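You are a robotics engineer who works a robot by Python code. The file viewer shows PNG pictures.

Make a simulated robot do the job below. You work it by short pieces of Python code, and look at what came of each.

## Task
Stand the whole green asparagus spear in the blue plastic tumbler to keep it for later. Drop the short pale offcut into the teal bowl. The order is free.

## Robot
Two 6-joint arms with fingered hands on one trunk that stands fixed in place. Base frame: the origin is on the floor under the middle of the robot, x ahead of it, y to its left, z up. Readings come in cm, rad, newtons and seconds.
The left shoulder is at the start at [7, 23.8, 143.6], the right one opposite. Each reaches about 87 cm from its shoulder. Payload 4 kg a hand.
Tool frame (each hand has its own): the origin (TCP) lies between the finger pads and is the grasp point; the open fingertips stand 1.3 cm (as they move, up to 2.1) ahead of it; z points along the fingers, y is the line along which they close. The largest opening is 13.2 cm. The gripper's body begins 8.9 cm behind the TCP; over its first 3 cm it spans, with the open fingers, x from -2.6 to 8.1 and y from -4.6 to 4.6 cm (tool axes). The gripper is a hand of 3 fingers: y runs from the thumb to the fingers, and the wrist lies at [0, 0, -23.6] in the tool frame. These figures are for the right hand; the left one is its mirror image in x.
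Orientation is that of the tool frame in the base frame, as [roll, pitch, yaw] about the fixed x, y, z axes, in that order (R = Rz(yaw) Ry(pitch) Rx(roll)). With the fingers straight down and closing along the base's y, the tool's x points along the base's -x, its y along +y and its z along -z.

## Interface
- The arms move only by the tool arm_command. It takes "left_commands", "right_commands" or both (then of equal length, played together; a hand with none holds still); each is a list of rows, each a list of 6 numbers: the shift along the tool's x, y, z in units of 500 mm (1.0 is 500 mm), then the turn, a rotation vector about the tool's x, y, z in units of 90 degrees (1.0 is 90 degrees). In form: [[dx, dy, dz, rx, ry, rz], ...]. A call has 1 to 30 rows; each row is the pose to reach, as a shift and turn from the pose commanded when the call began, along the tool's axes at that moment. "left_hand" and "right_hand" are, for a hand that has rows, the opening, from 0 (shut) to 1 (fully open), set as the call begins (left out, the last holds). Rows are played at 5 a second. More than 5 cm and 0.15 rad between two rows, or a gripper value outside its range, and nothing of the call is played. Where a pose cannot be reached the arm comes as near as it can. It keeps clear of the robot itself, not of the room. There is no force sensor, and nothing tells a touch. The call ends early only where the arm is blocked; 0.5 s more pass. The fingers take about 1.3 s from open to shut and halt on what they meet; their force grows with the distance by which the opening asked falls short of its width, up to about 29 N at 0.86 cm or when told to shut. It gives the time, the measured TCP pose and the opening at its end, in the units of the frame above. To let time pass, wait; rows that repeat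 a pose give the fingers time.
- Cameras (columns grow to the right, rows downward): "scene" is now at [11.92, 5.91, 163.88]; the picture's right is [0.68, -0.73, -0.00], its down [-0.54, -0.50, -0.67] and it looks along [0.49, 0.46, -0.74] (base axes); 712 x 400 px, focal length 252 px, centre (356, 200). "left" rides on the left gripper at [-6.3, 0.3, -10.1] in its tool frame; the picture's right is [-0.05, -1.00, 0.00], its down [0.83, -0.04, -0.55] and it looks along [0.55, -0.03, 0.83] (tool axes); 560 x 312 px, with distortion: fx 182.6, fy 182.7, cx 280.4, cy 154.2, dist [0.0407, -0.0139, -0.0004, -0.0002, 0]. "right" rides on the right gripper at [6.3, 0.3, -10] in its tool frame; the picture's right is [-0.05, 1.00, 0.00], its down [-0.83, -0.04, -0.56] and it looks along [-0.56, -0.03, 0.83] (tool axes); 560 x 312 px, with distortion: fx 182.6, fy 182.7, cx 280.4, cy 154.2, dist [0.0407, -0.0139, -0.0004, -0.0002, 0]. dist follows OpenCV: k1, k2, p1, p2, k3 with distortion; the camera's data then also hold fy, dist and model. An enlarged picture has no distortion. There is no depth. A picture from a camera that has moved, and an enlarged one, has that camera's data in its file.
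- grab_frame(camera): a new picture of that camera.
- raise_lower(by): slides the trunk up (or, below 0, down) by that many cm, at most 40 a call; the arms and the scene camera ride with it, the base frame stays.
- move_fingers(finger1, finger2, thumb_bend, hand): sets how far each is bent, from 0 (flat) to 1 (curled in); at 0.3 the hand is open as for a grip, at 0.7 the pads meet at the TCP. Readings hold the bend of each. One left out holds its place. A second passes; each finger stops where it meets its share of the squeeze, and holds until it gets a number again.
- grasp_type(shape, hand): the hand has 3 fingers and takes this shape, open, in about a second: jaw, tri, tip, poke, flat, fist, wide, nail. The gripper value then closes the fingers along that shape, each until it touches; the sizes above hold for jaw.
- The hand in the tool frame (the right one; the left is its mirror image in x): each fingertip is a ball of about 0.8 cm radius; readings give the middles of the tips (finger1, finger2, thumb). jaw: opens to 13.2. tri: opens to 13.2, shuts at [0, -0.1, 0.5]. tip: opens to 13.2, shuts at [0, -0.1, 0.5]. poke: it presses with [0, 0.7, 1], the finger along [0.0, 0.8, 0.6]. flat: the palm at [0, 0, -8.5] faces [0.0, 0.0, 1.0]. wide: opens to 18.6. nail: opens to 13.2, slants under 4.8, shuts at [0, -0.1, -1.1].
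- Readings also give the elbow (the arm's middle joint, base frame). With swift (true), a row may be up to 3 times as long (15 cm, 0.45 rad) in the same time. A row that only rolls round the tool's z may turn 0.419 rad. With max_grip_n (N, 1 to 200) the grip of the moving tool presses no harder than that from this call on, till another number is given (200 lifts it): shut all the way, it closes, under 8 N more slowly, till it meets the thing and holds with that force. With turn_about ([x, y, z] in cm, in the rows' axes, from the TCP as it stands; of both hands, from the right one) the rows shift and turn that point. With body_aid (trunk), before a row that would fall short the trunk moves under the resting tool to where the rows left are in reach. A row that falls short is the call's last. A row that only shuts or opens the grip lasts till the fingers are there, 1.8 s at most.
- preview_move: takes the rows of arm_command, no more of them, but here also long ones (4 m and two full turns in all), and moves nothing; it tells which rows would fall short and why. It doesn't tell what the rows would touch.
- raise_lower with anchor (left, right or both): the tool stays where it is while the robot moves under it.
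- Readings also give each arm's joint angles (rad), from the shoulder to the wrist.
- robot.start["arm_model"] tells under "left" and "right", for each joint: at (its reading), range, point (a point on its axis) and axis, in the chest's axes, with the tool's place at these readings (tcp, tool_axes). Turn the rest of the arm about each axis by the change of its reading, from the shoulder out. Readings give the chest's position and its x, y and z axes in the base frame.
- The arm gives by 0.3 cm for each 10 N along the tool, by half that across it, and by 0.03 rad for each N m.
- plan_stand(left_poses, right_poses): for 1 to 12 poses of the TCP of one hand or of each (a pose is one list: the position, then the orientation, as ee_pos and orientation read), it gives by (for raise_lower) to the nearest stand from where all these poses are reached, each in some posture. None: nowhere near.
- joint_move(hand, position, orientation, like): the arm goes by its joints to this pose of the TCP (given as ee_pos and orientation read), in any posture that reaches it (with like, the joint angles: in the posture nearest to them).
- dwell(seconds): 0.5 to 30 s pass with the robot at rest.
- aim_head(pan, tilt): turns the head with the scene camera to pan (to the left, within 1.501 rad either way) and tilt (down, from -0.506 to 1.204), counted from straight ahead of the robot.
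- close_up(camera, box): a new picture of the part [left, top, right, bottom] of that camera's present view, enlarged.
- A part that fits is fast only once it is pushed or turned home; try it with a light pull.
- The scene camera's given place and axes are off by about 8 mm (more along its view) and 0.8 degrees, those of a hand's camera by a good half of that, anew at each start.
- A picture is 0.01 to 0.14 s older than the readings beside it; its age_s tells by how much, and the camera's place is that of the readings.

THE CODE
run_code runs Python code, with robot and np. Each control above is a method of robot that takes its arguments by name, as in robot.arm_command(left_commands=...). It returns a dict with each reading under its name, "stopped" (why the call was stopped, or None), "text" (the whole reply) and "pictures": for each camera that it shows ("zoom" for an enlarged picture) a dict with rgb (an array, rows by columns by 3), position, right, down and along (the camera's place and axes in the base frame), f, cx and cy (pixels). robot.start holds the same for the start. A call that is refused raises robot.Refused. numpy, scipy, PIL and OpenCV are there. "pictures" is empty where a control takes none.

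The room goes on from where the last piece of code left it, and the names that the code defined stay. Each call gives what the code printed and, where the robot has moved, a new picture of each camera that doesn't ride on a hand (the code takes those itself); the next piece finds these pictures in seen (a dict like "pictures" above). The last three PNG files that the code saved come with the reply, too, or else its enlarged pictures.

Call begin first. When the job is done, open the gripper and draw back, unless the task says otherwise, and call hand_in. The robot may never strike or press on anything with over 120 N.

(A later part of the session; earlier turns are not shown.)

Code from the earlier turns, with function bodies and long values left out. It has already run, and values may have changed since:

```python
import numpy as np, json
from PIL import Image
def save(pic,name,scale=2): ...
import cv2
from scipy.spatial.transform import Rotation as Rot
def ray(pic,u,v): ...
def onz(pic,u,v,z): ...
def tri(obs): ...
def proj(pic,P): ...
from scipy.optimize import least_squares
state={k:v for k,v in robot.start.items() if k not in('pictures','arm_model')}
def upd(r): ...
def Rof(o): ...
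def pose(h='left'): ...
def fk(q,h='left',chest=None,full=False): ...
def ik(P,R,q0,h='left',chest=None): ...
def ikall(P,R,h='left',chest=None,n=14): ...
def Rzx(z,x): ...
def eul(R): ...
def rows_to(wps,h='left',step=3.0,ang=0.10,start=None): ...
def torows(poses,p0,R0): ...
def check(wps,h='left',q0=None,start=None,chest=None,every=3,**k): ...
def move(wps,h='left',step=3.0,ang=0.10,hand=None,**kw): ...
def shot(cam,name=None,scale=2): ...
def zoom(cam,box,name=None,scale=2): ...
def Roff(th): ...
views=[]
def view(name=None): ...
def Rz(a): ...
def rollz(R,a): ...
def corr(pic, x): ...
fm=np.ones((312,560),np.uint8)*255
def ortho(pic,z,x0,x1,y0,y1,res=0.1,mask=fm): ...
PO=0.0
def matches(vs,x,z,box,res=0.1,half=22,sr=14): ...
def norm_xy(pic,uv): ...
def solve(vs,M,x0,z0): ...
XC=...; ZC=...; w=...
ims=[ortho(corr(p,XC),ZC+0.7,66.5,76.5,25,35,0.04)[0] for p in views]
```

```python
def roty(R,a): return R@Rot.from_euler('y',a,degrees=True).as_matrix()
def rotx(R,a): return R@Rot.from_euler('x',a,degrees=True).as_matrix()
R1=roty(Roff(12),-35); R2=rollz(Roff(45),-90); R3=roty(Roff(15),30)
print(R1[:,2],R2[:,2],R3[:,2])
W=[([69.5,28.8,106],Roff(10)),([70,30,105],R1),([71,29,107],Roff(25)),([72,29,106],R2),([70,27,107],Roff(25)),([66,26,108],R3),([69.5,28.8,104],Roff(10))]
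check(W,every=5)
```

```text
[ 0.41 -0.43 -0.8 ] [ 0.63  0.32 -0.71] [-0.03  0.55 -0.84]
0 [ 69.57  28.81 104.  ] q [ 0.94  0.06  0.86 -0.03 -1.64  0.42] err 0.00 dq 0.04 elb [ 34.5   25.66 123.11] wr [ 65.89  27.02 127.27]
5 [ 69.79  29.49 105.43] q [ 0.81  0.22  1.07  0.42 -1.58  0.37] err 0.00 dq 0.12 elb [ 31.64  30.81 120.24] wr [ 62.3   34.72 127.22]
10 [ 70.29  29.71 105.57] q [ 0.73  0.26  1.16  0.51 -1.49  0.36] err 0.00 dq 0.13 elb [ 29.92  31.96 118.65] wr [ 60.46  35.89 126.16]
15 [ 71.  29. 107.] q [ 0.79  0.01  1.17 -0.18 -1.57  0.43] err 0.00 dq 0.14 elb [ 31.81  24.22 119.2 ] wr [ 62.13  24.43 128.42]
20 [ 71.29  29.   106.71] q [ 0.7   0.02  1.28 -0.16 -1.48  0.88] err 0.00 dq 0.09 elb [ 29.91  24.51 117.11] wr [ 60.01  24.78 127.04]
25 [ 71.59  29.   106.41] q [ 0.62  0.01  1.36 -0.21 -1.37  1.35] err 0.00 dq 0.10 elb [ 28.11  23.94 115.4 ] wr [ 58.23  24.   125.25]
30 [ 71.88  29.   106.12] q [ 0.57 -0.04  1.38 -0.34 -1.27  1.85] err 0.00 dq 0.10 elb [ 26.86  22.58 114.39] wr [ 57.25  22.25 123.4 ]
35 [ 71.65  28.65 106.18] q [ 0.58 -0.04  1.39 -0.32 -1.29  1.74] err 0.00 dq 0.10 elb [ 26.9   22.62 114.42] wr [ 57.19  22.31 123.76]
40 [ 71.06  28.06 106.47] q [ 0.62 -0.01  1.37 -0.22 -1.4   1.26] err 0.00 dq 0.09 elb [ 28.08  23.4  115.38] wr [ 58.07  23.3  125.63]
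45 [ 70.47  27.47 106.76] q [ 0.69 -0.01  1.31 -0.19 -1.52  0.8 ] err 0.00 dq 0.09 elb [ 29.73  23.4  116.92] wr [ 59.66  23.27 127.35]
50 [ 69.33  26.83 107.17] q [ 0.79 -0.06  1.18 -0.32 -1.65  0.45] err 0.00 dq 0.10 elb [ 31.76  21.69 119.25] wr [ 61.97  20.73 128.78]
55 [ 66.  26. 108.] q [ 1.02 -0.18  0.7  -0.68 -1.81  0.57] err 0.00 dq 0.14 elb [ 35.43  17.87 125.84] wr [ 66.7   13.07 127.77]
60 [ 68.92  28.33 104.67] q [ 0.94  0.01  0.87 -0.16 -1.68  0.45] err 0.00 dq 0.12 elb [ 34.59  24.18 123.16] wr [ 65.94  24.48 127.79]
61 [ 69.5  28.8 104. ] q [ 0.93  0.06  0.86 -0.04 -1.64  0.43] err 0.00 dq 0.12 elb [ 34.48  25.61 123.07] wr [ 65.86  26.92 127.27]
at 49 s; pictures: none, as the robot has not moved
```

```python
move(W[:2]);view()
move(W[2:4]);view('v1.png')
move(W[4:6]);view()
move(W[6:]);view()
for it in range(2):
    M=matches(views,XC,ZC,(52,88,12,52))
    XC,ZC,w=solve(views,M,XC,ZC)
print(w[7:].reshape(-1,6)*[1,1,1,57,57,57])
ims=[ortho(corr(p,XC),ZC+0.7,66.5,76.5,25,35,0.04)[0] for p in views]
Image.fromarray(np.vstack([np.hstack(ims[:4]),np.hstack(ims[4:8]),np.hstack(ims[8:12])])).save('o.png')
```

```text
at [ 69.98  30.07 105.  ] err [-0.02  0.07  0.  ] rot 0.008 w 13.19 q [ 0.71  0.34  1.11  0.78 -1.45  0.3 ] chest 139.63 stopped None
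at [ 71.95  28.82 106.23] err [-0.05 -0.18  0.23] rot 0.004 w 13.19 q [ 0.55 -0.06  1.41 -0.41 -1.25  2.05] chest 139.41 stopped None
at [ 65.88  26.19 107.71] err [-0.12  0.19 -0.29] rot 0.007 w 13.19 q [ 0.99 -0.19  0.77 -0.7  -1.83  0.54] chest 139.41 stopped None
at [ 69.41  28.99 104.2 ] err [-0.09  0.19  0.2 ] rot 0.003 w 13.19 q [ 0.91  0.06  0.92 -0.03 -1.67  0.42] chest 139.41 stopped None
n 1024 x [0.27 0.01 0.16] rot deg [-0.26  0.06  0.26] z 92.17 sd [0.05 0.05 0.09 0.   0.   0.   0.1 ] rms 0.22919541322226028
n 1005 x [0.27 0.01 0.15] rot deg [-0.26  0.06  0.26] z 92.17 sd [0.05 0.05 0.09 0.   0.   0.   0.1 ] rms 0.23043424625716624
[[-0.01 -0.01 -0.02  0.05 -0.04  0.03]
 [-0.03 -0.03  0.05  0.03 -0.02 -0.06]
 [ 0.06  0.04  0.05 -0.04  0.08  0.03]
 [ 0.    0.05 -0.01 -0.1  -0.01 -0.02]
 [-0.04 -0.01  0.03  0.03 -0.05 -0.  ]
 [ 0.06  0.04 -0.02 -0.03  0.04  0.01]
 [ 0.02  0.02  0.03 -0.03  0.07 -0.1 ]
 [-0.05 -0.04 -0.06  0.03 -0.06 -0.01]
 [ 0.01 -0.   -0.03  0.03  0.02  0.06]
 [-0.03 -0.03  0.03  0.05 -0.05  0.02]
 [ 0.01 -0.   -0.04  0.01  0.03  0.01]
 [-0.01 -0.02 -0.02 -0.03 -0.02  0.05]]
at 68 s; pictures: scene, v1.png, o.png
```

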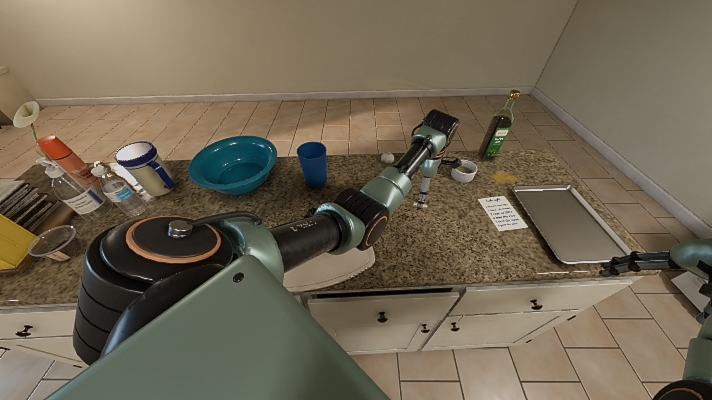

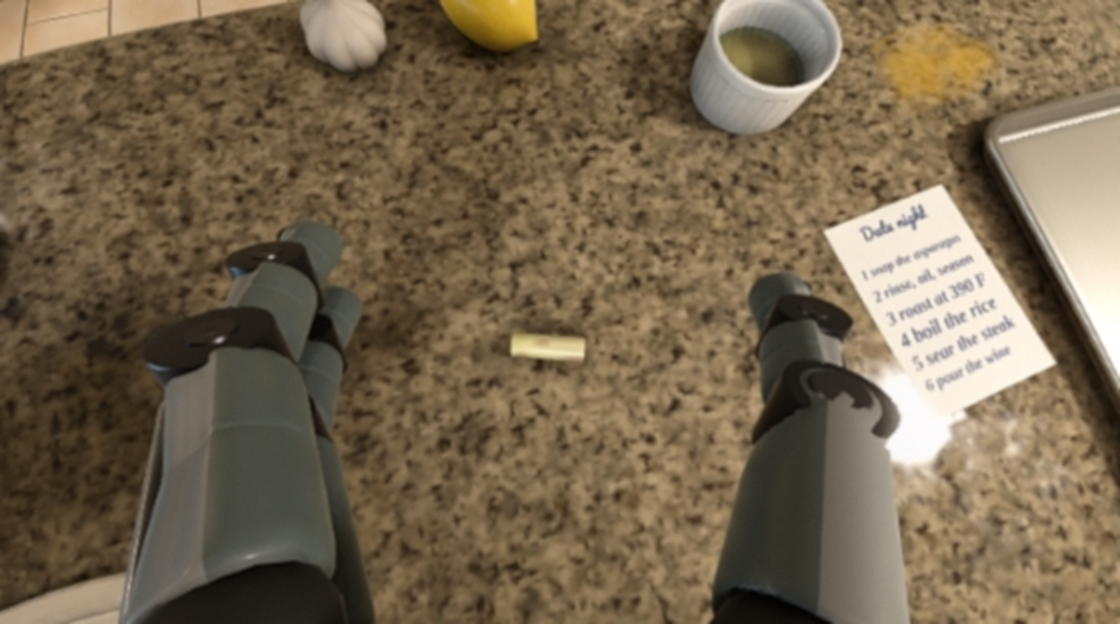

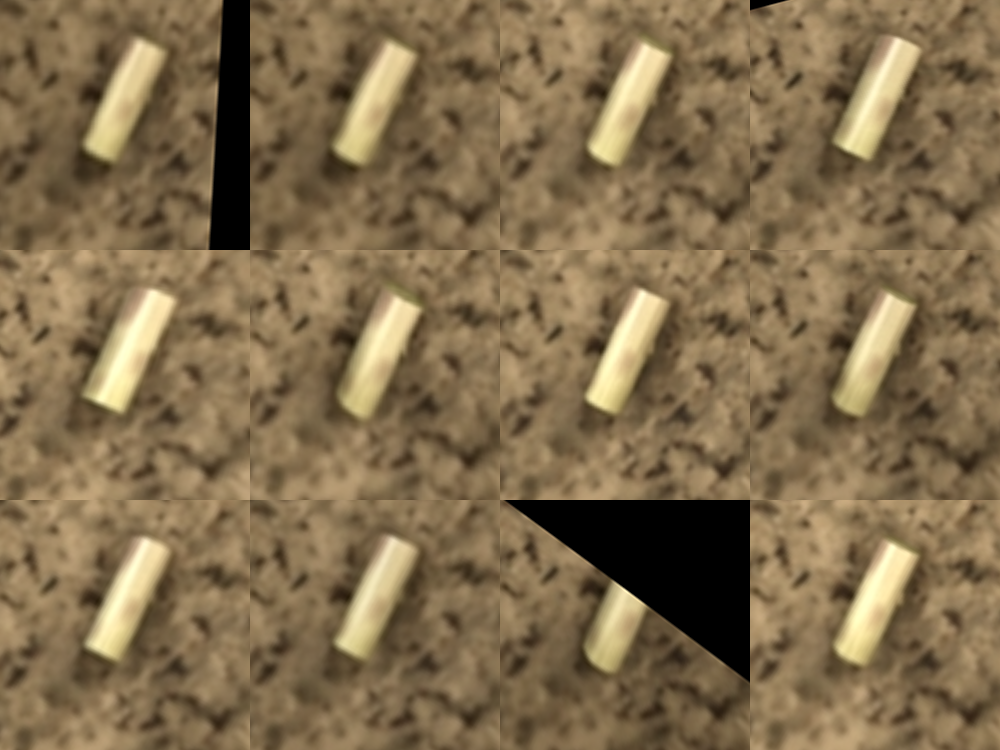

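```python
def grip(v,n=3,**kw):
    r=upd(robot.arm_command(left_commands=[[0]*6]*n,left_hand=float(v),**kw))
    print('hand',v,'w',state['left_width'],'tips',state['left_fingertips'],'bend',state['left_bend'],r['stopped'])
    return r
ims=[]
for v in [0.4,0.3,0.2,0.11,0.0]:
    grip(v)
    if v in(0.3,0.11): ims.append(shot('left')['rgb'])
upd(robot.grasp_type(shape='nail',hand='left'))
for v in [0.4,0.3,0.2,0.11,0.0]:
    grip(v)
    if v in(0.3,0.11): ims.append(shot('left')['rgb'])
Image.fromarray(np.vstack([np.hstack(ims[:2]),np.hstack(ims[2:])])).save('o.png')
z=zoom('scene',[385,165,465,215],'z1.png',1)
```

```text
hand 0.4 w 5.18 tips [[-1.22, 3.37, 0.52], [1.26, 3.39, 0.51], [-0.02, -3.48, 0.33]] bend [0.54, 0.54, 0.54] None
hand 0.3 w 3.99 tips [[-1.19, 2.68, 0.54], [1.13, 2.73, 0.51], [-0.11, -2.85, 0.44]] bend [0.58, 0.58, 0.58] None
hand 0.2 w 2.65 tips [[-1.18, 2.03, 0.47], [1.21, 2.13, 0.49], [0.01, -2.21, 0.42]] bend [0.62, 0.62, 0.62] None
hand 0.11 w 1.3 tips [[-1.25, 1.51, 0.54], [1.19, 1.52, 0.6], [-0.02, -1.63, 0.45]] bend [0.66, 0.65, 0.66] None
hand 0.0 w 0.0 tips [[-1.19, 0.1, 0.3], [1.21, 0.16, 0.39], [0.12, 0.15, 0.12]] bend [0.73, 0.73, 0.71] None
hand 0.4 w 5.26 tips [[-1.17, 3.45, -0.75], [1.15, 3.35, -0.89], [0.0, -3.52, -0.89]] bend [0.57, 0.57, 0.42] None
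hand 0.3 w 3.97 tips [[-1.24, 2.73, -1.1], [1.23, 2.84, -1.09], [-0.06, -2.89, -1.16]] bend [0.62, 0.62, 0.46] None
hand 0.2 w 2.56 tips [[-1.14, 2.07, -1.14], [1.16, 1.98, -1.06], [0.02, -2.18, -1.2]] bend [0.68, 0.68, 0.51] None
hand 0.11 w 1.37 tips [[-1.2, 1.5, -1.16], [1.16, 1.52, -1.14], [0.07, -1.64, -1.27]] bend [0.71, 0.71, 0.55] None
hand 0.0 w 0.0 tips [[-1.25, 0.01, -1.34], [1.24, 0.05, -1.3], [0.02, -0.24, -1.5]] bend [0.78, 0.78, 0.9] None
at 85 s; pictures: scene, o.png, z1.png
```

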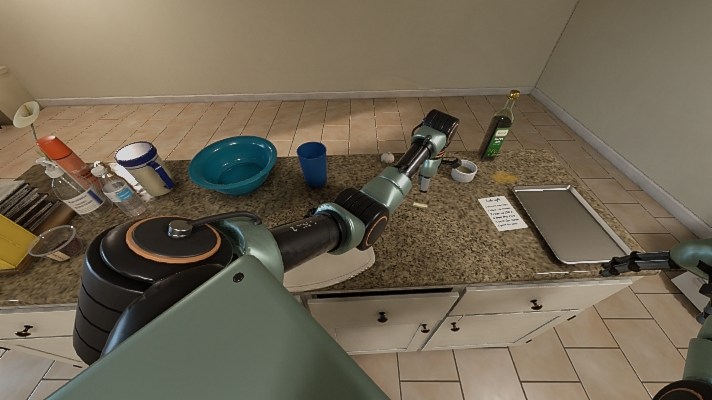

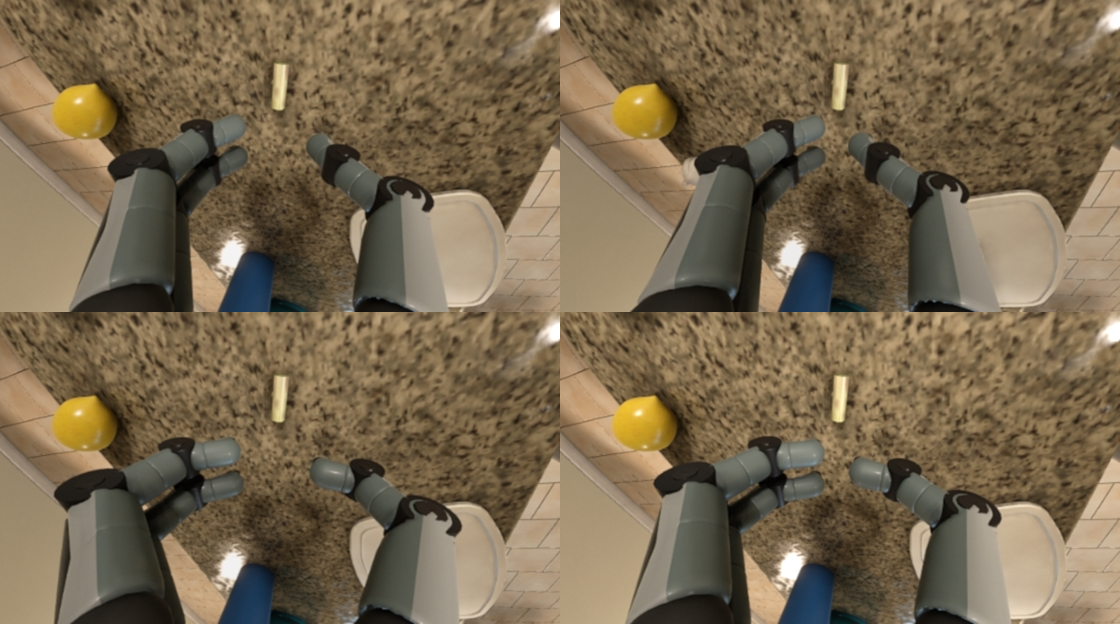

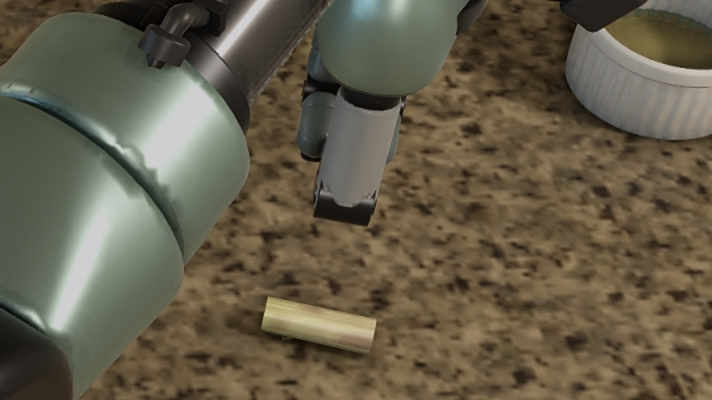

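```python
upd(robot.grasp_type(shape='jaw',hand='left'))
grip(0.26)
OC=np.array([71.5,29.07,ZC+0.72])
ax=np.array([0.41,-0.912,0]);ax/=np.linalg.norm(ax);cl=np.array([-ax[1],ax[0],0])
move([([70.5,28.8,100],Roff(10))])
r=upd(robot.raise_lower(by=-14,anchor='left'));print(r['text'])
for th in [2,4,6]:
    ps=rows_to([([71.5,29.07,98],Roff(th)),([71.5,29.07,93.6],Roff(th))])
    print(th,robot.preview_move(left_commands=torows(ps,*pose()))['text'])
```

```text
hand 0.26 w 3.38 tips [[-1.25, 2.57, 0.52], [1.22, 2.52, 0.48], [0.03, -2.6, 0.38]] bend [0.6, 0.6, 0.6] None
at [70.74 28.7  99.87] err [ 0.24 -0.1  -0.13] rot 0.008 w 3.39 q [ 0.95  0.05  0.71 -0.04 -1.5   0.39] chest 139.41 stopped None
time: 94.3
left_ee_pos: [70.71, 28.73, 99.85]
left_orientation: [2.962, -0.002, 1.999]
left_width: 3.39
left_shape: jaw
left_bend: [0.6, 0.6, 0.6]
left_fingertips: [[-1.25, 2.57, 0.52], [1.22, 2.52, 0.48], [0.03, -2.6, 0.38]]
left_joint angles: [1.072, 0.059, 0.0, 0.93, -0.042, -1.833, 0.363]
left_elbow: [36.55, 25.73, 113.05]
right_ee_pos: [65.59, -23.72, 97.96]
right_orientation: [3.141, -0.001, -3.141]
right_width: 13.15
right_shape: jaw
right_bend: [0.3, 0.3, 0.3]
right_fingertips: [[1.14, 7.44, 0.48], [-1.22, 7.38, 0.54], [0.07, -7.5, 0.44]]
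right_joint angles: [1.0, 0.0, 0.0, 1.025, 0.0, -2.023, -1.571]
right_elbow: [35.42, -23.99, 110.9]
trunk travel left (down, up): [-70.1, 23.9]
chest position: [0.47, 0.09, 125.5]
chest axes: [[1.0, 0.0, -0.0039], [0.0, 1.0, -0.0001], [0.0039, 0.0001, 1.0]]
head pan, tilt: [0.754, 0.829]
2 left hand would fall short: row 4 (row 4: the arm is stretched; short by 2.2 cm and 0.0 rad; the last pose is in reach with the trunk moved by -5.0 cm; with body_aid the robot looks for a place from which the rows are in reach)
left fingertips at the last pose, as now bent (base frame): [[74.2, 29.0, 93.1], [73.3, 31.2, 93.1], [69.1, 28.0, 93.1]]
4 every row is in reach
left fingertips at the last pose, as now bent (base frame): [[74.3, 29.0, 93.2], [73.3, 31.2, 93.2], [69.1, 28.0, 93.0]]
6 every row is in reach
left fingertips at the last pose, as now bent (base frame): [[74.3, 29.0, 93.3], [73.3, 31.2, 93.3], [69.1, 28.0, 92.9]]
at 94 s; pictures: scene
```

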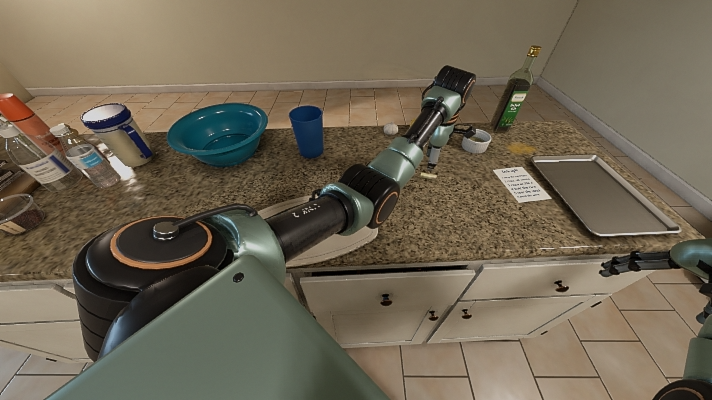

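```python
upd(robot.raise_lower(by=-2,anchor='left'))
Rg=Roff(4)
move([([71.5,29.07,96.2],Rg)],step=1.0,ang=0.03)
p=view()
from PIL import ImageDraw
def overlay(pic,pts,name,scale=2,box=None):
    im=Image.fromarray(pic['rgb']);im=im.resize((im.width*scale,im.height*scale),Image.LANCZOS);d=ImageDraw.Draw(im)
    for u,v in proj(pic,pts):
        u=(u+.5)*scale;v=(v+.5)*scale;d.ellipse([u-2,v-2,u+2,v+2],fill=(255,0,0))
    im.save(name)
def tipsW():
    P,R=pose();return np.array(state['left_fingertips'])@R.T+P
print(tipsW())
z=zoom('left',[200,85,360,175])
overlay(corr(z,XC),np.vstack([tipsW(),OC+2.45*ax,OC-2.45*ax,OC]),'z1.png')
```

```text
at [71.49 28.73 96.35] err [-0.01 -0.34  0.15] rot 0.006 w 3.39 q [ 1.24  0.07  0.55  0.01 -1.73  0.35] chest 123.67 stopped None
[[74.4  28.63 96.01]
 [73.35 30.86 96.04]
 [69.16 27.69 95.81]]
at 98 s; pictures: scene, z1.png
```

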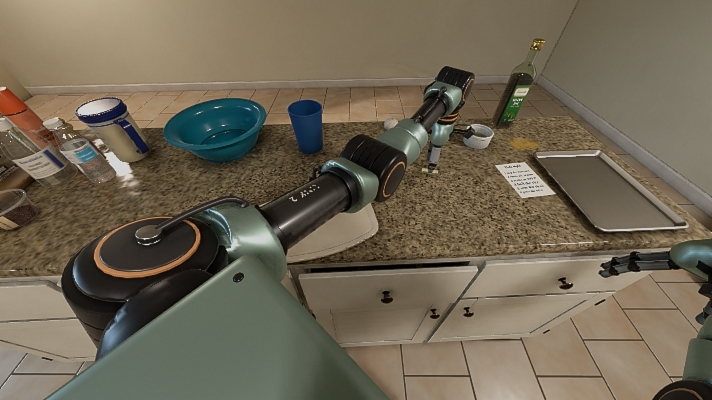

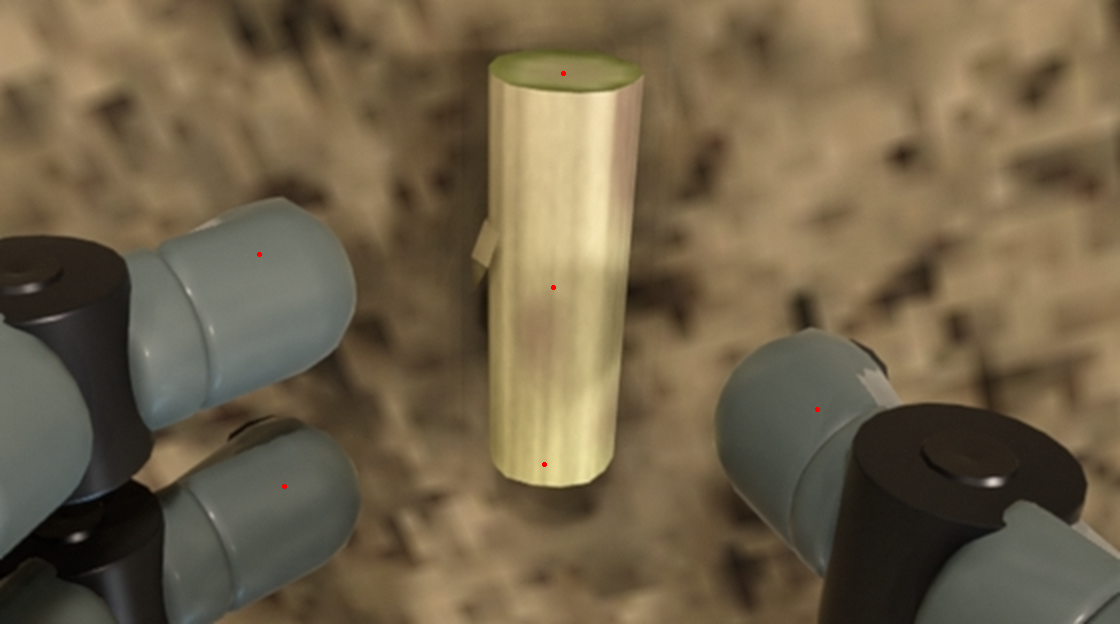

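```python
move([([71.52,29.1,94.4],Rg)],step=0.7,ang=0.03)
move([([71.52,29.1,93.62],Rg)],step=0.4,ang=0.03)
print(tipsW())
z=zoom('left',[200,85,360,175])
overlay(corr(z,XC),np.vstack([tipsW(),OC+2.45*ax,OC-2.45*ax,OC]),'z1.png')
z=zoom('scene',[400,145,460,185],'z2.png',1)
```

```text
at [71.43 29.12 94.36] err [-0.09  0.02 -0.04] rot 0.004 w 3.39 q [ 1.21  0.08  0.55  0.   -1.69  0.35] chest 123.67 stopped None
at [71.67 29.36 93.67] err [0.15 0.26 0.05] rot 0.009 w 3.4 q [ 1.23  0.08  0.5   0.   -1.66  0.36] chest 123.67 stopped None
[[74.55 29.31 93.33]
 [73.47 31.53 93.37]
 [69.33 28.31 93.11]]
at 100 s; pictures: scene, z1.png, z2.png
```

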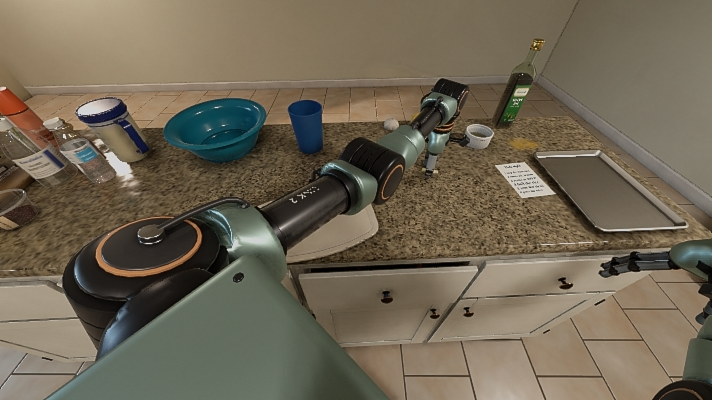

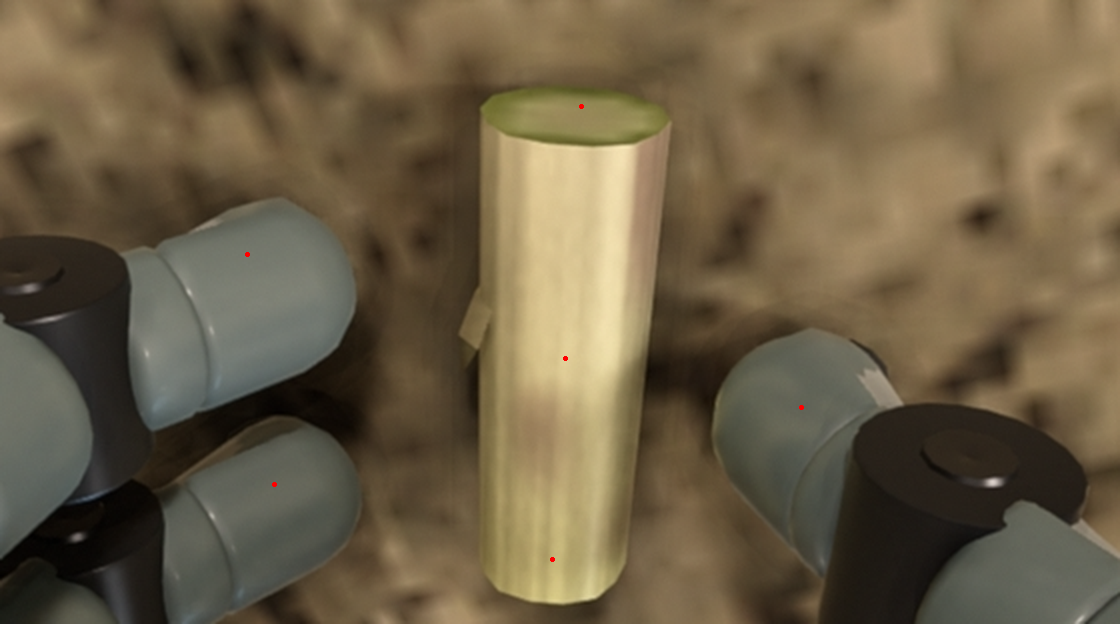

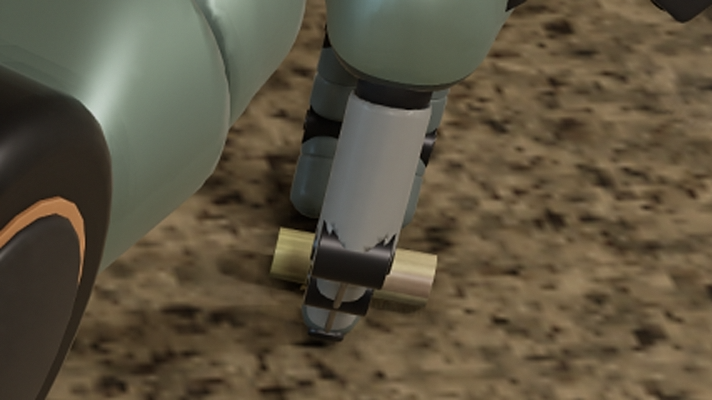

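```python
grip(0.0,n=8,max_grip_n=5)
print(pose()[0],tipsW())
z=zoom('left',[200,85,360,175],'z1.png')
```

```text
hand 0.0 w 1.2 tips [[-1.25, 1.43, 0.49], [1.26, 1.34, 0.49], [-0.03, -1.51, 0.42]] bend [0.67, 0.67, 0.66] None
[71.68 29.35 93.62] [[73.53 28.83 93.23]
 [72.4  31.07 93.23]
 [70.35 28.71 93.09]]
at 103 s; pictures: scene, z1.png
```

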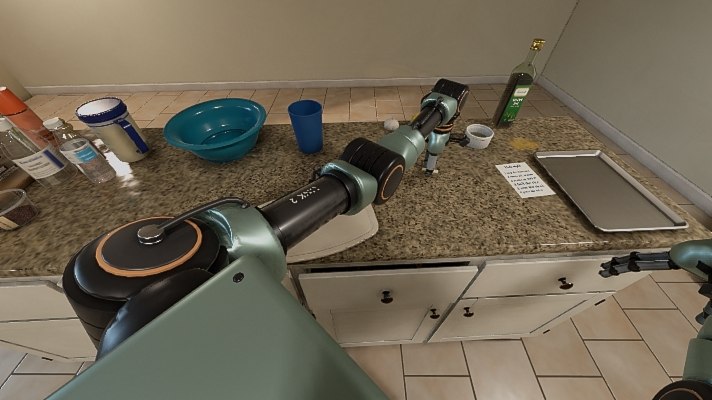

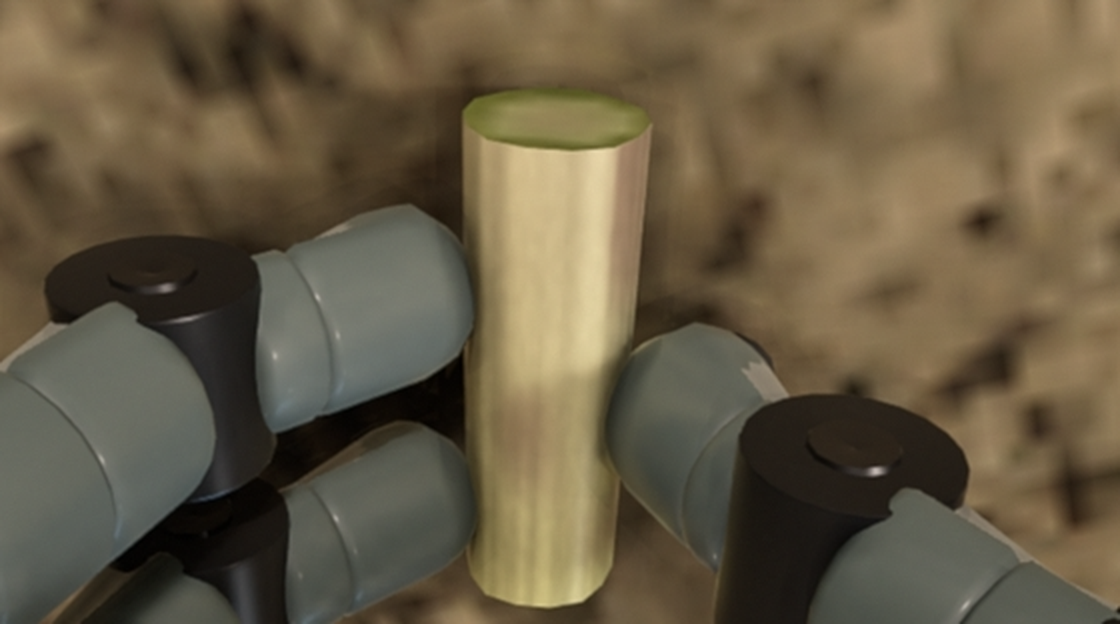

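```python
P,R=pose()
move([(P+[0,0,3],R)],step=0.6)
z=zoom('left',[200,85,360,175],'z1.png')
upd(robot.dwell(seconds=2));print(state['left_width'],state['left_fingertips'])
z=zoom('left',[200,85,360,175],'z2.png')
```

```text
at [71.64 29.36 96.51] err [-0.04  0.01 -0.11] rot 0.000 w 1.2 q [ 1.26  0.08  0.52  0.   -1.71  0.35] chest 123.67 stopped None
1.2 [[-1.25, 1.43, 0.49], [1.26, 1.34, 0.49], [-0.03, -1.51, 0.42]]
at 106 s; pictures: scene, z1.png, z2.png
```

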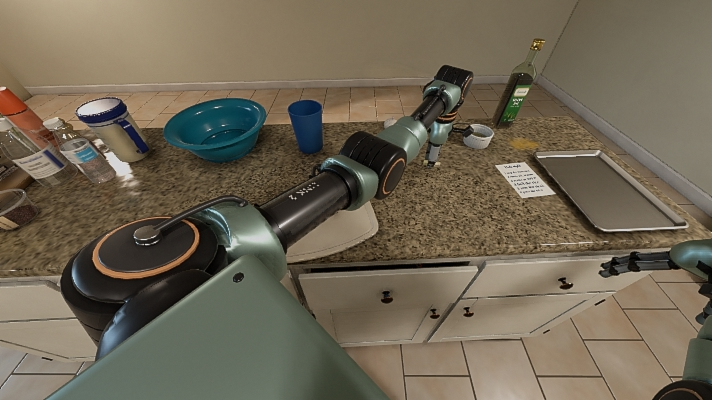

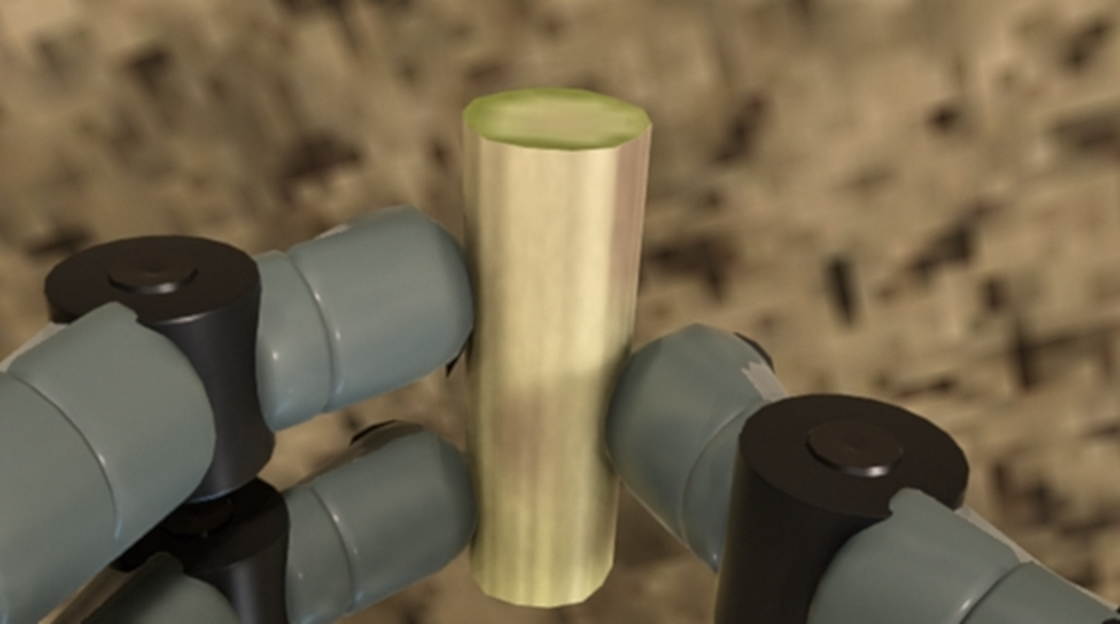

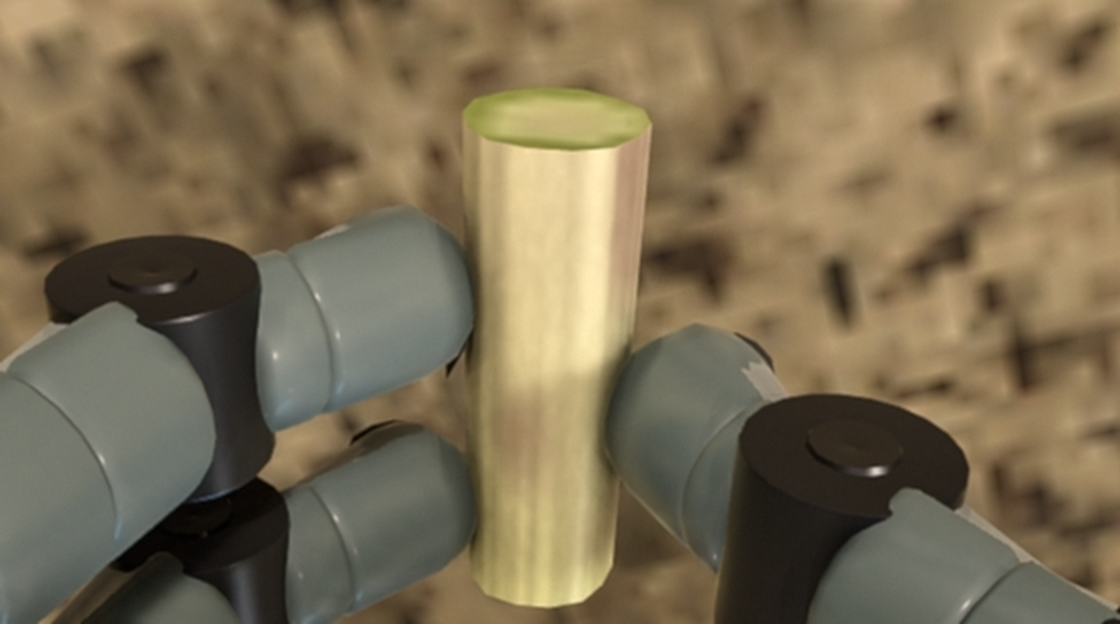

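```python
B1=zoom('scene',[155,80,335,180],'z1.png')
upd(robot.raise_lower(by=15));print(pose()[0],state['chest position'],state['left_width'])
B2=zoom('scene',[170,115,350,215],'z2.png')
print({k:v for k,v in B1.items() if k!='rgb'});print({k:v for k,v in B2.items() if k!='rgb'})
```

```text
[ 71.66  29.35 111.49] [0.53, 0.02, 138.39] 1.2
{'position': array([ 11.87,   5.93, 143.98]), 'right': array([ 0.68, -0.73, -0.  ]), 'down': array([-0.54, -0.5 , -0.67]), 'along': array([ 0.49,  0.46, -0.74]), 'f': 997.4, 'cx': 795.1, 'cy': 476.9, 'age_s': 0.048}
{'position': array([ 11.96,   5.93, 158.82]), 'right': array([ 0.68, -0.73, -0.  ]), 'down': array([-0.54, -0.5 , -0.67]), 'along': array([ 0.49,  0.46, -0.74]), 'f': 997.4, 'cx': 735.7, 'cy': 338.4, 'age_s': 0.037}
at 108 s; pictures: scene, z1.png, z2.png
```

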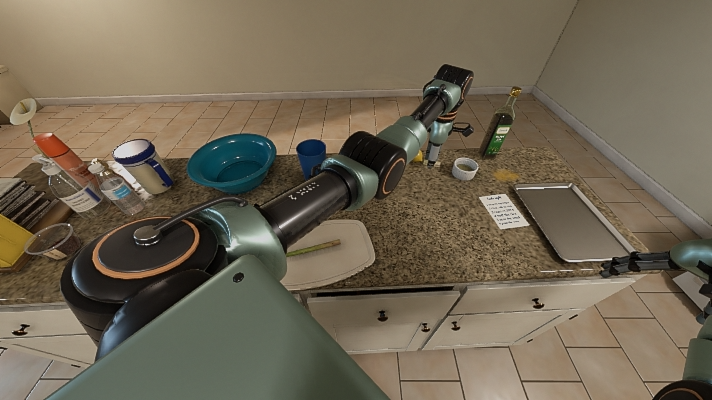

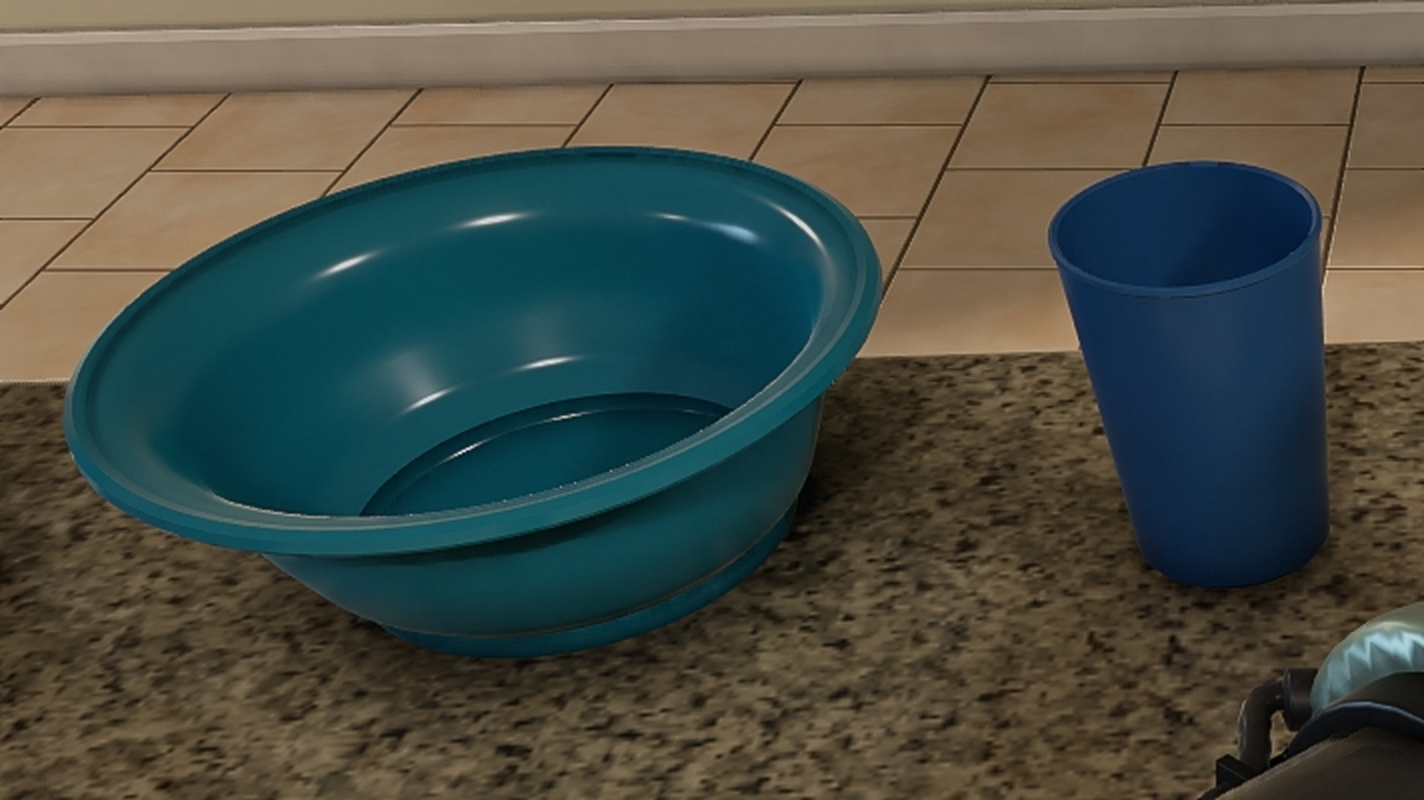

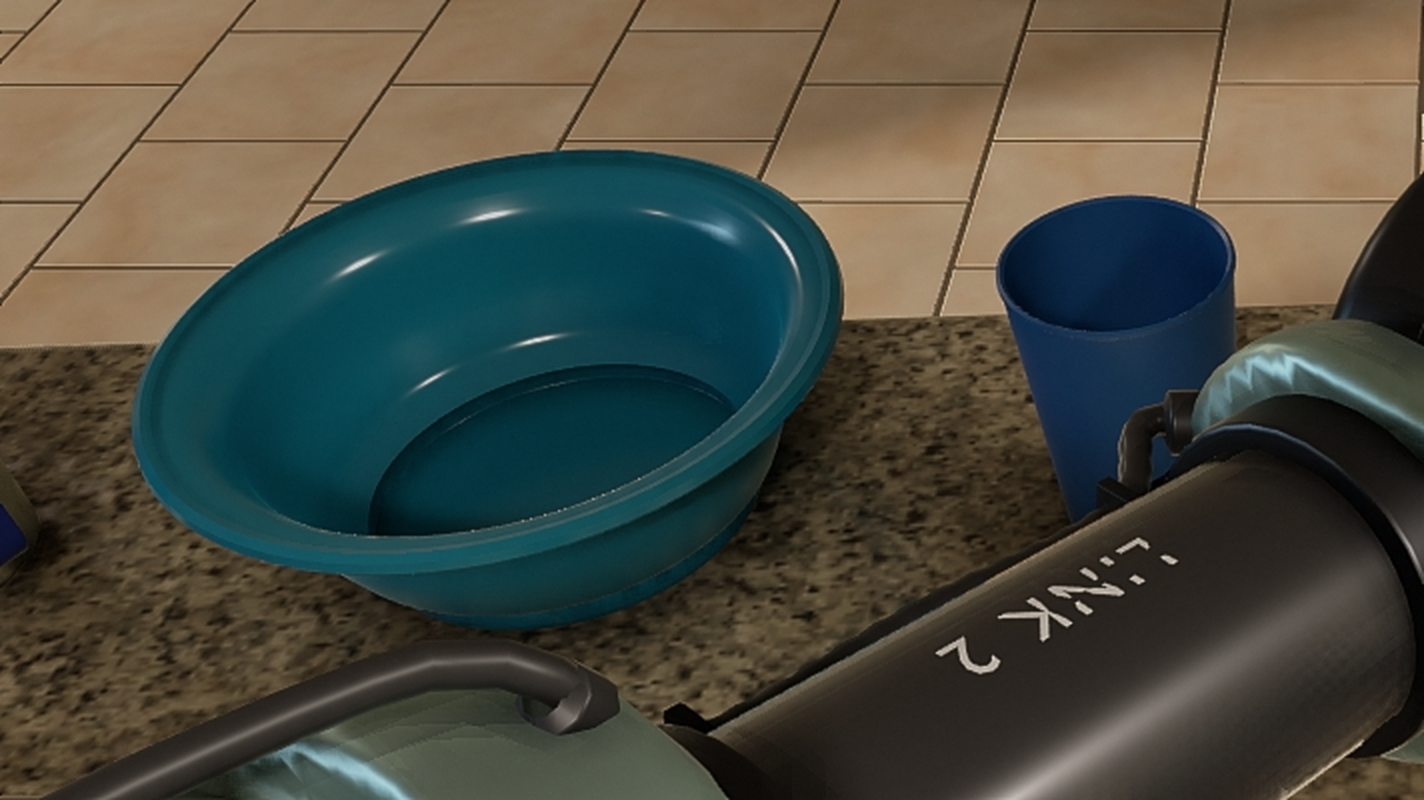

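```python
def fitc(obs,x0,zfix=None,sc=2):
    def f(w):
        z=w[2] if zfix is None else zfix
        return np.array([np.linalg.norm(onz(p,(u+.5)/sc-.5,(v+.5)/sc-.5,z)[:2]-w[:2])-w[3] for p,pts in obs for u,v in pts]+[0 if zfix is None else w[2]-zfix])
    s=least_squares(f,x0);print(s.x,'rms %.2f'%np.sqrt(np.mean(s.fun**2)));return s.x
print('bowl rim');BR=fitc([(B1,[(66,410),(160,280),(330,196),(600,147),(780,172),(879,265),(800,385),(620,478),(400,528),(200,518),(100,472)]),(B2,[(135,420),(220,275),(400,180),(600,150),(760,180),(841,280),(780,405),(600,508),(400,552),(220,523)])],[33,88,102,14])
print('bowl foot');fitc([(B1,[(390,633),(450,654),(520,658),(620,641),(720,598),(788,535)]),(B2,[(440,621),(520,630),(600,616),(690,575),(745,520)])],[33,88,92,8],ZC)
print('tumbler rim');TR=fitc([(B1,[(1049,238),(1090,186),(1200,161),(1290,181),(1322,222),(1270,273),(1160,294),(1080,276)]),(B2,[(997,270),(1040,217),(1135,196),(1210,217),(1235,258),(1190,314),(1100,338),(1020,313)])],[55,69,105,4])
print('tumbler foot');fitc([(B1,[(1147,562),(1180,582),(1220,588),(1270,581),(1310,560),(1328,535)])],[55,69,92,3],ZC)
S1=zoom('scene',[270,210,390,300],'z1.png')
```

```text
bowl rim
[ 35.25  90.25 101.07  15.17] rms 0.26
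bowl foot
[34.65 88.39 92.17  9.38] rms 0.14
tumbler rim
[ 54.44  67.68 105.71   5.23] rms 0.05
tumbler foot
[53.82 66.82 92.17  4.16] rms 0.00
at 108 s; pictures: z1.png
```

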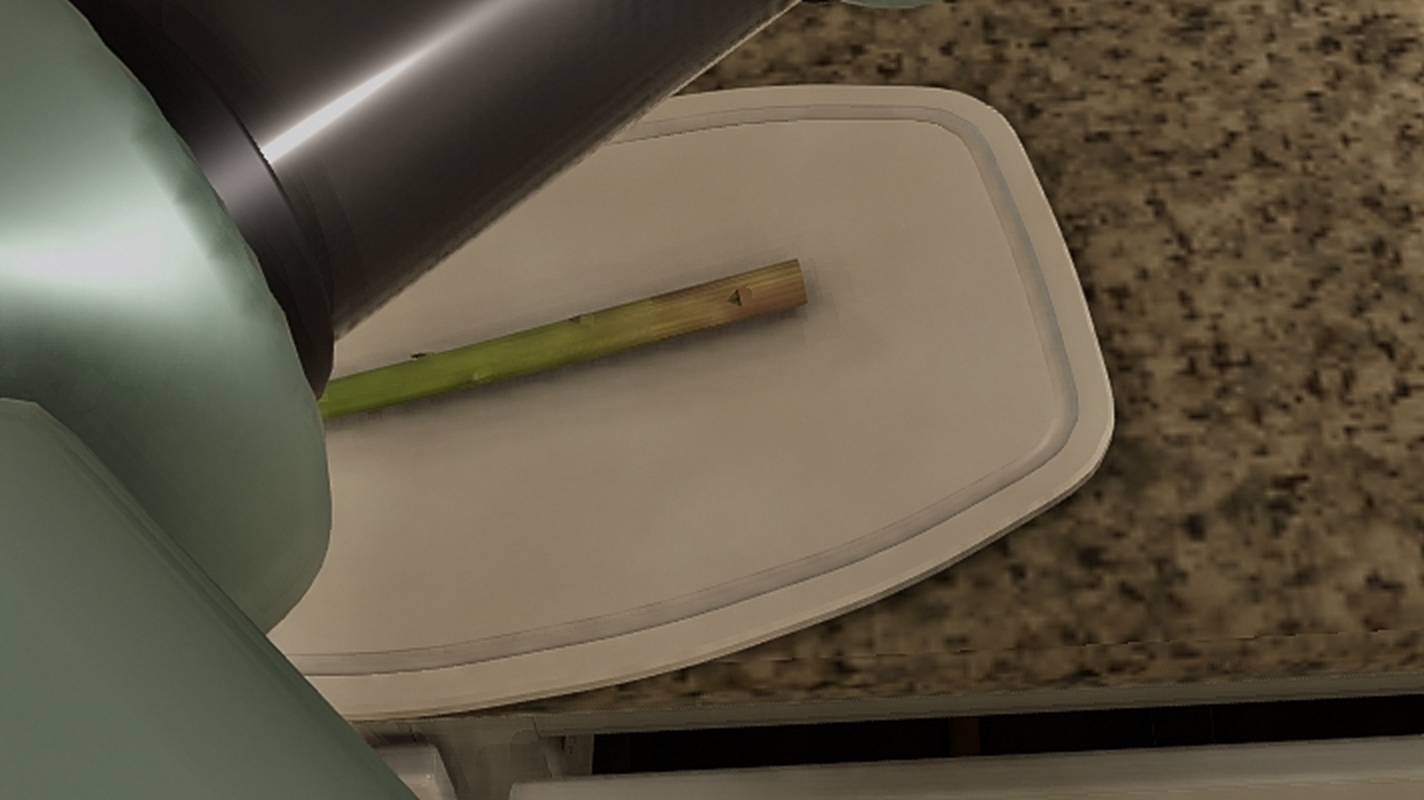

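```python
def Rrad(az,th,roll=0):
    a=np.radians(az);t=np.radians(th);d=np.array([np.cos(a),np.sin(a),0])
    return rollz(Rzx(np.array([0,0,-1])*np.cos(t)+d*np.sin(t),[-d[1],d[0],0]),roll)
def Pr(az,r,z): a=np.radians(az); return np.array([7+r*np.cos(a),23.8+r*np.sin(a),z])
W=[(Pr(10,67,116),Rrad(20,15)),(Pr(25,67,116),Rrad(28,17)),(Pr(40,67,116),Rrad(42,18)),(Pr(53,67,115),Rrad(53,18)),(Pr(62,68,111),Rrad(62,20)),(Pr(65,68.5,105),Rrad(65,24)),(Pr(66,69,96),Rrad(66,32))]
check(W,every=2)
```

```text
0 [ 72.1   31.38 112.99] q [ 1.24  0.11  0.59 -0.   -1.71  0.3 ] err 0.00 dq 0.07 elb [ 38.1   27.21 130.98] wr [ 69.19  30.17 136.41]
2 [ 72.98  35.43 116.  ] q [ 1.18  0.17  0.79  0.01 -1.72  0.2 ] err 0.00 dq 0.08 elb [ 37.33  29.22 129.21] wr [ 67.25  33.34 138.83]
4 [ 71.23  40.99 116.  ] q [ 1.13  0.27  0.87  0.07 -1.74  0.19] err 0.00 dq 0.05 elb [ 36.18  32.42 128.  ] wr [ 65.36  38.52 138.76]
6 [ 69.48  46.56 116.  ] q [ 1.1   0.38  0.9   0.13 -1.74  0.17] err 0.00 dq 0.05 elb [ 34.91  35.59 127.64] wr [ 63.49  43.7  138.68]
8 [ 67.72  52.12 116.  ] q [ 1.09  0.48  0.88  0.19 -1.71  0.14] err 0.00 dq 0.05 elb [ 33.62  38.53 127.99] wr [ 61.63  48.87 138.6 ]
10 [ 64.59  57.03 116.  ] q [ 1.03  0.59  0.93  0.26 -1.73  0.18] err 0.00 dq 0.05 elb [ 31.45  41.51 127.35] wr [ 58.68  53.23 138.56]
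12 [ 61.46  61.95 116.  ] q [ 0.99  0.69  0.94  0.33 -1.71  0.2 ] err 0.00 dq 0.05 elb [ 29.26  44.24 127.43] wr [ 55.77  57.59 138.52]
14 [ 58.32  66.87 116.  ] q [ 0.97  0.79  0.91  0.38 -1.68  0.22] err 0.00 dq 0.05 elb [ 27.23  46.57 128.11] wr [ 52.91  61.98 138.48]
16 [ 54.66  70.35 115.67] q [ 0.88  0.9   0.94  0.48 -1.67  0.25] err 0.00 dq 0.05 elb [ 24.35  48.81 128.03] wr [ 49.56  65.13 138.14]
18 [ 50.99  73.83 115.33] q [ 0.8   1.    0.94  0.58 -1.64  0.28] err 0.00 dq 0.05 elb [ 21.55  50.72 128.53] wr [ 46.24  68.29 137.81]
20 [ 47.32  77.31 115.  ] q [ 0.73  1.09  0.91  0.67 -1.6   0.3 ] err 0.00 dq 0.05 elb [ 19.07  52.23 129.46] wr [ 42.94  71.48 137.48]
22 [ 43.12  80.57 113.  ] q [ 0.53  1.21  0.91  0.86 -1.48  0.37] err 0.00 dq 0.11 elb [ 15.19  53.81 130.25] wr [ 39.01  74.08 135.35]
24 [ 38.92  83.84 111.  ] q [ 0.31  1.32  0.87  1.04 -1.33  0.42] err 0.00 dq 0.11 elb [ 12.26  54.83 131.76] wr [ 35.14  76.71 133.21]
26 [ 36.94  85.2  107.  ] q [ 0.04  1.37  0.89  1.2  -1.13  0.5 ] err 0.00 dq 0.12 elb [ 10.23  55.2  132.24] wr [ 32.97  77.02 128.81]
28 [ 35.73  86.12 102.75] q [-0.08  1.34  0.88  1.2  -0.96  0.55] err 0.00 dq 0.08 elb [  9.39  54.98 130.85] wr [ 31.41  76.72 123.99]
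30 [35.29 86.6  98.25] q [-0.07  1.24  0.85  1.07 -0.84  0.59] err 0.00 dq 0.07 elb [  9.25  54.06 127.74] wr [ 30.45  75.83 118.72]
31 [35.06 86.83 96.  ] q [-0.04  1.18  0.81  0.99 -0.78  0.6 ] err 0.00 dq 0.08 elb [  9.49  53.38 126.02] wr [ 29.98  75.4  116.04]
at 108 s; pictures: none, as the robot has not moved
```

```python
W=[(Pr(10,67,116),Rrad(20,15,-10)),(Pr(25,67,116),Rrad(28,17,-35)),(Pr(40,67,116),Rrad(42,18,-65)),(Pr(53,67,115),Rrad(53,18,-85)),(Pr(62,68,111),Rrad(62,20,-90))]
check(W+[(Pr(65,68.5,105),Rrad(65,24,-90)),(Pr(66,69,96),Rrad(66,32,-90))],every=6)
move(W[:3],step=2.5);T1=view('v1.png')
move(W[3:],step=2.5);T2=view('v2.png')
```

```text
0 [ 72.1   31.38 112.99] q [ 1.24  0.11  0.6   0.   -1.71  0.36] err 0.00 dq 0.07 elb [ 38.09  27.26 130.94] wr [ 69.16  30.26 136.41]
6 [ 69.48  46.56 116.  ] q [ 1.1   0.38  0.9   0.14 -1.74  0.63] err 0.00 dq 0.06 elb [ 34.87  35.62 127.57] wr [ 63.43  43.72 138.67]
12 [ 63.02  59.49 116.  ] q [ 1.    0.64  0.95  0.3  -1.72  1.07] err 0.00 dq 0.08 elb [ 30.23  42.98 127.17] wr [ 57.11  55.37 138.51]
18 [ 54.66  70.35 115.67] q [ 0.88  0.9   0.95  0.49 -1.67  1.51] err 0.00 dq 0.08 elb [ 24.28  48.84 127.99] wr [ 49.52  65.09 138.13]
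24 [ 43.12  80.57 113.  ] q [ 0.52  1.21  0.92  0.86 -1.48  1.9 ] err 0.00 dq 0.11 elb [ 15.15  53.83 130.26] wr [ 38.99  74.08 135.34]
30 [ 35.73  86.12 102.75] q [-0.08  1.34  0.88  1.2  -0.96  2.12] err 0.00 dq 0.08 elb [  9.38  54.98 130.86] wr [ 31.4   76.72 123.99]
33 [35.06 86.83 96.  ] q [-0.04  1.18  0.81  0.99 -0.78  2.17] err 0.00 dq 0.08 elb [  9.48  53.38 126.02] wr [ 29.97  75.4  116.04]
at [ 58.51  67.2  115.94] err [ 0.19  0.33 -0.06] rot 0.008 w 1.12 q [ 0.96  0.8   0.92  0.4  -1.69  1.34] chest 138.47 stopped None
at [ 38.93  83.45 110.9 ] err [ 0.01 -0.39 -0.1 ] rot 0.004 w 1.12 q [ 0.21  1.37  0.92  1.13 -1.31  2.03] chest 138.46 stopped None
at 118 s; pictures: scene, v1.png, v2.png
```

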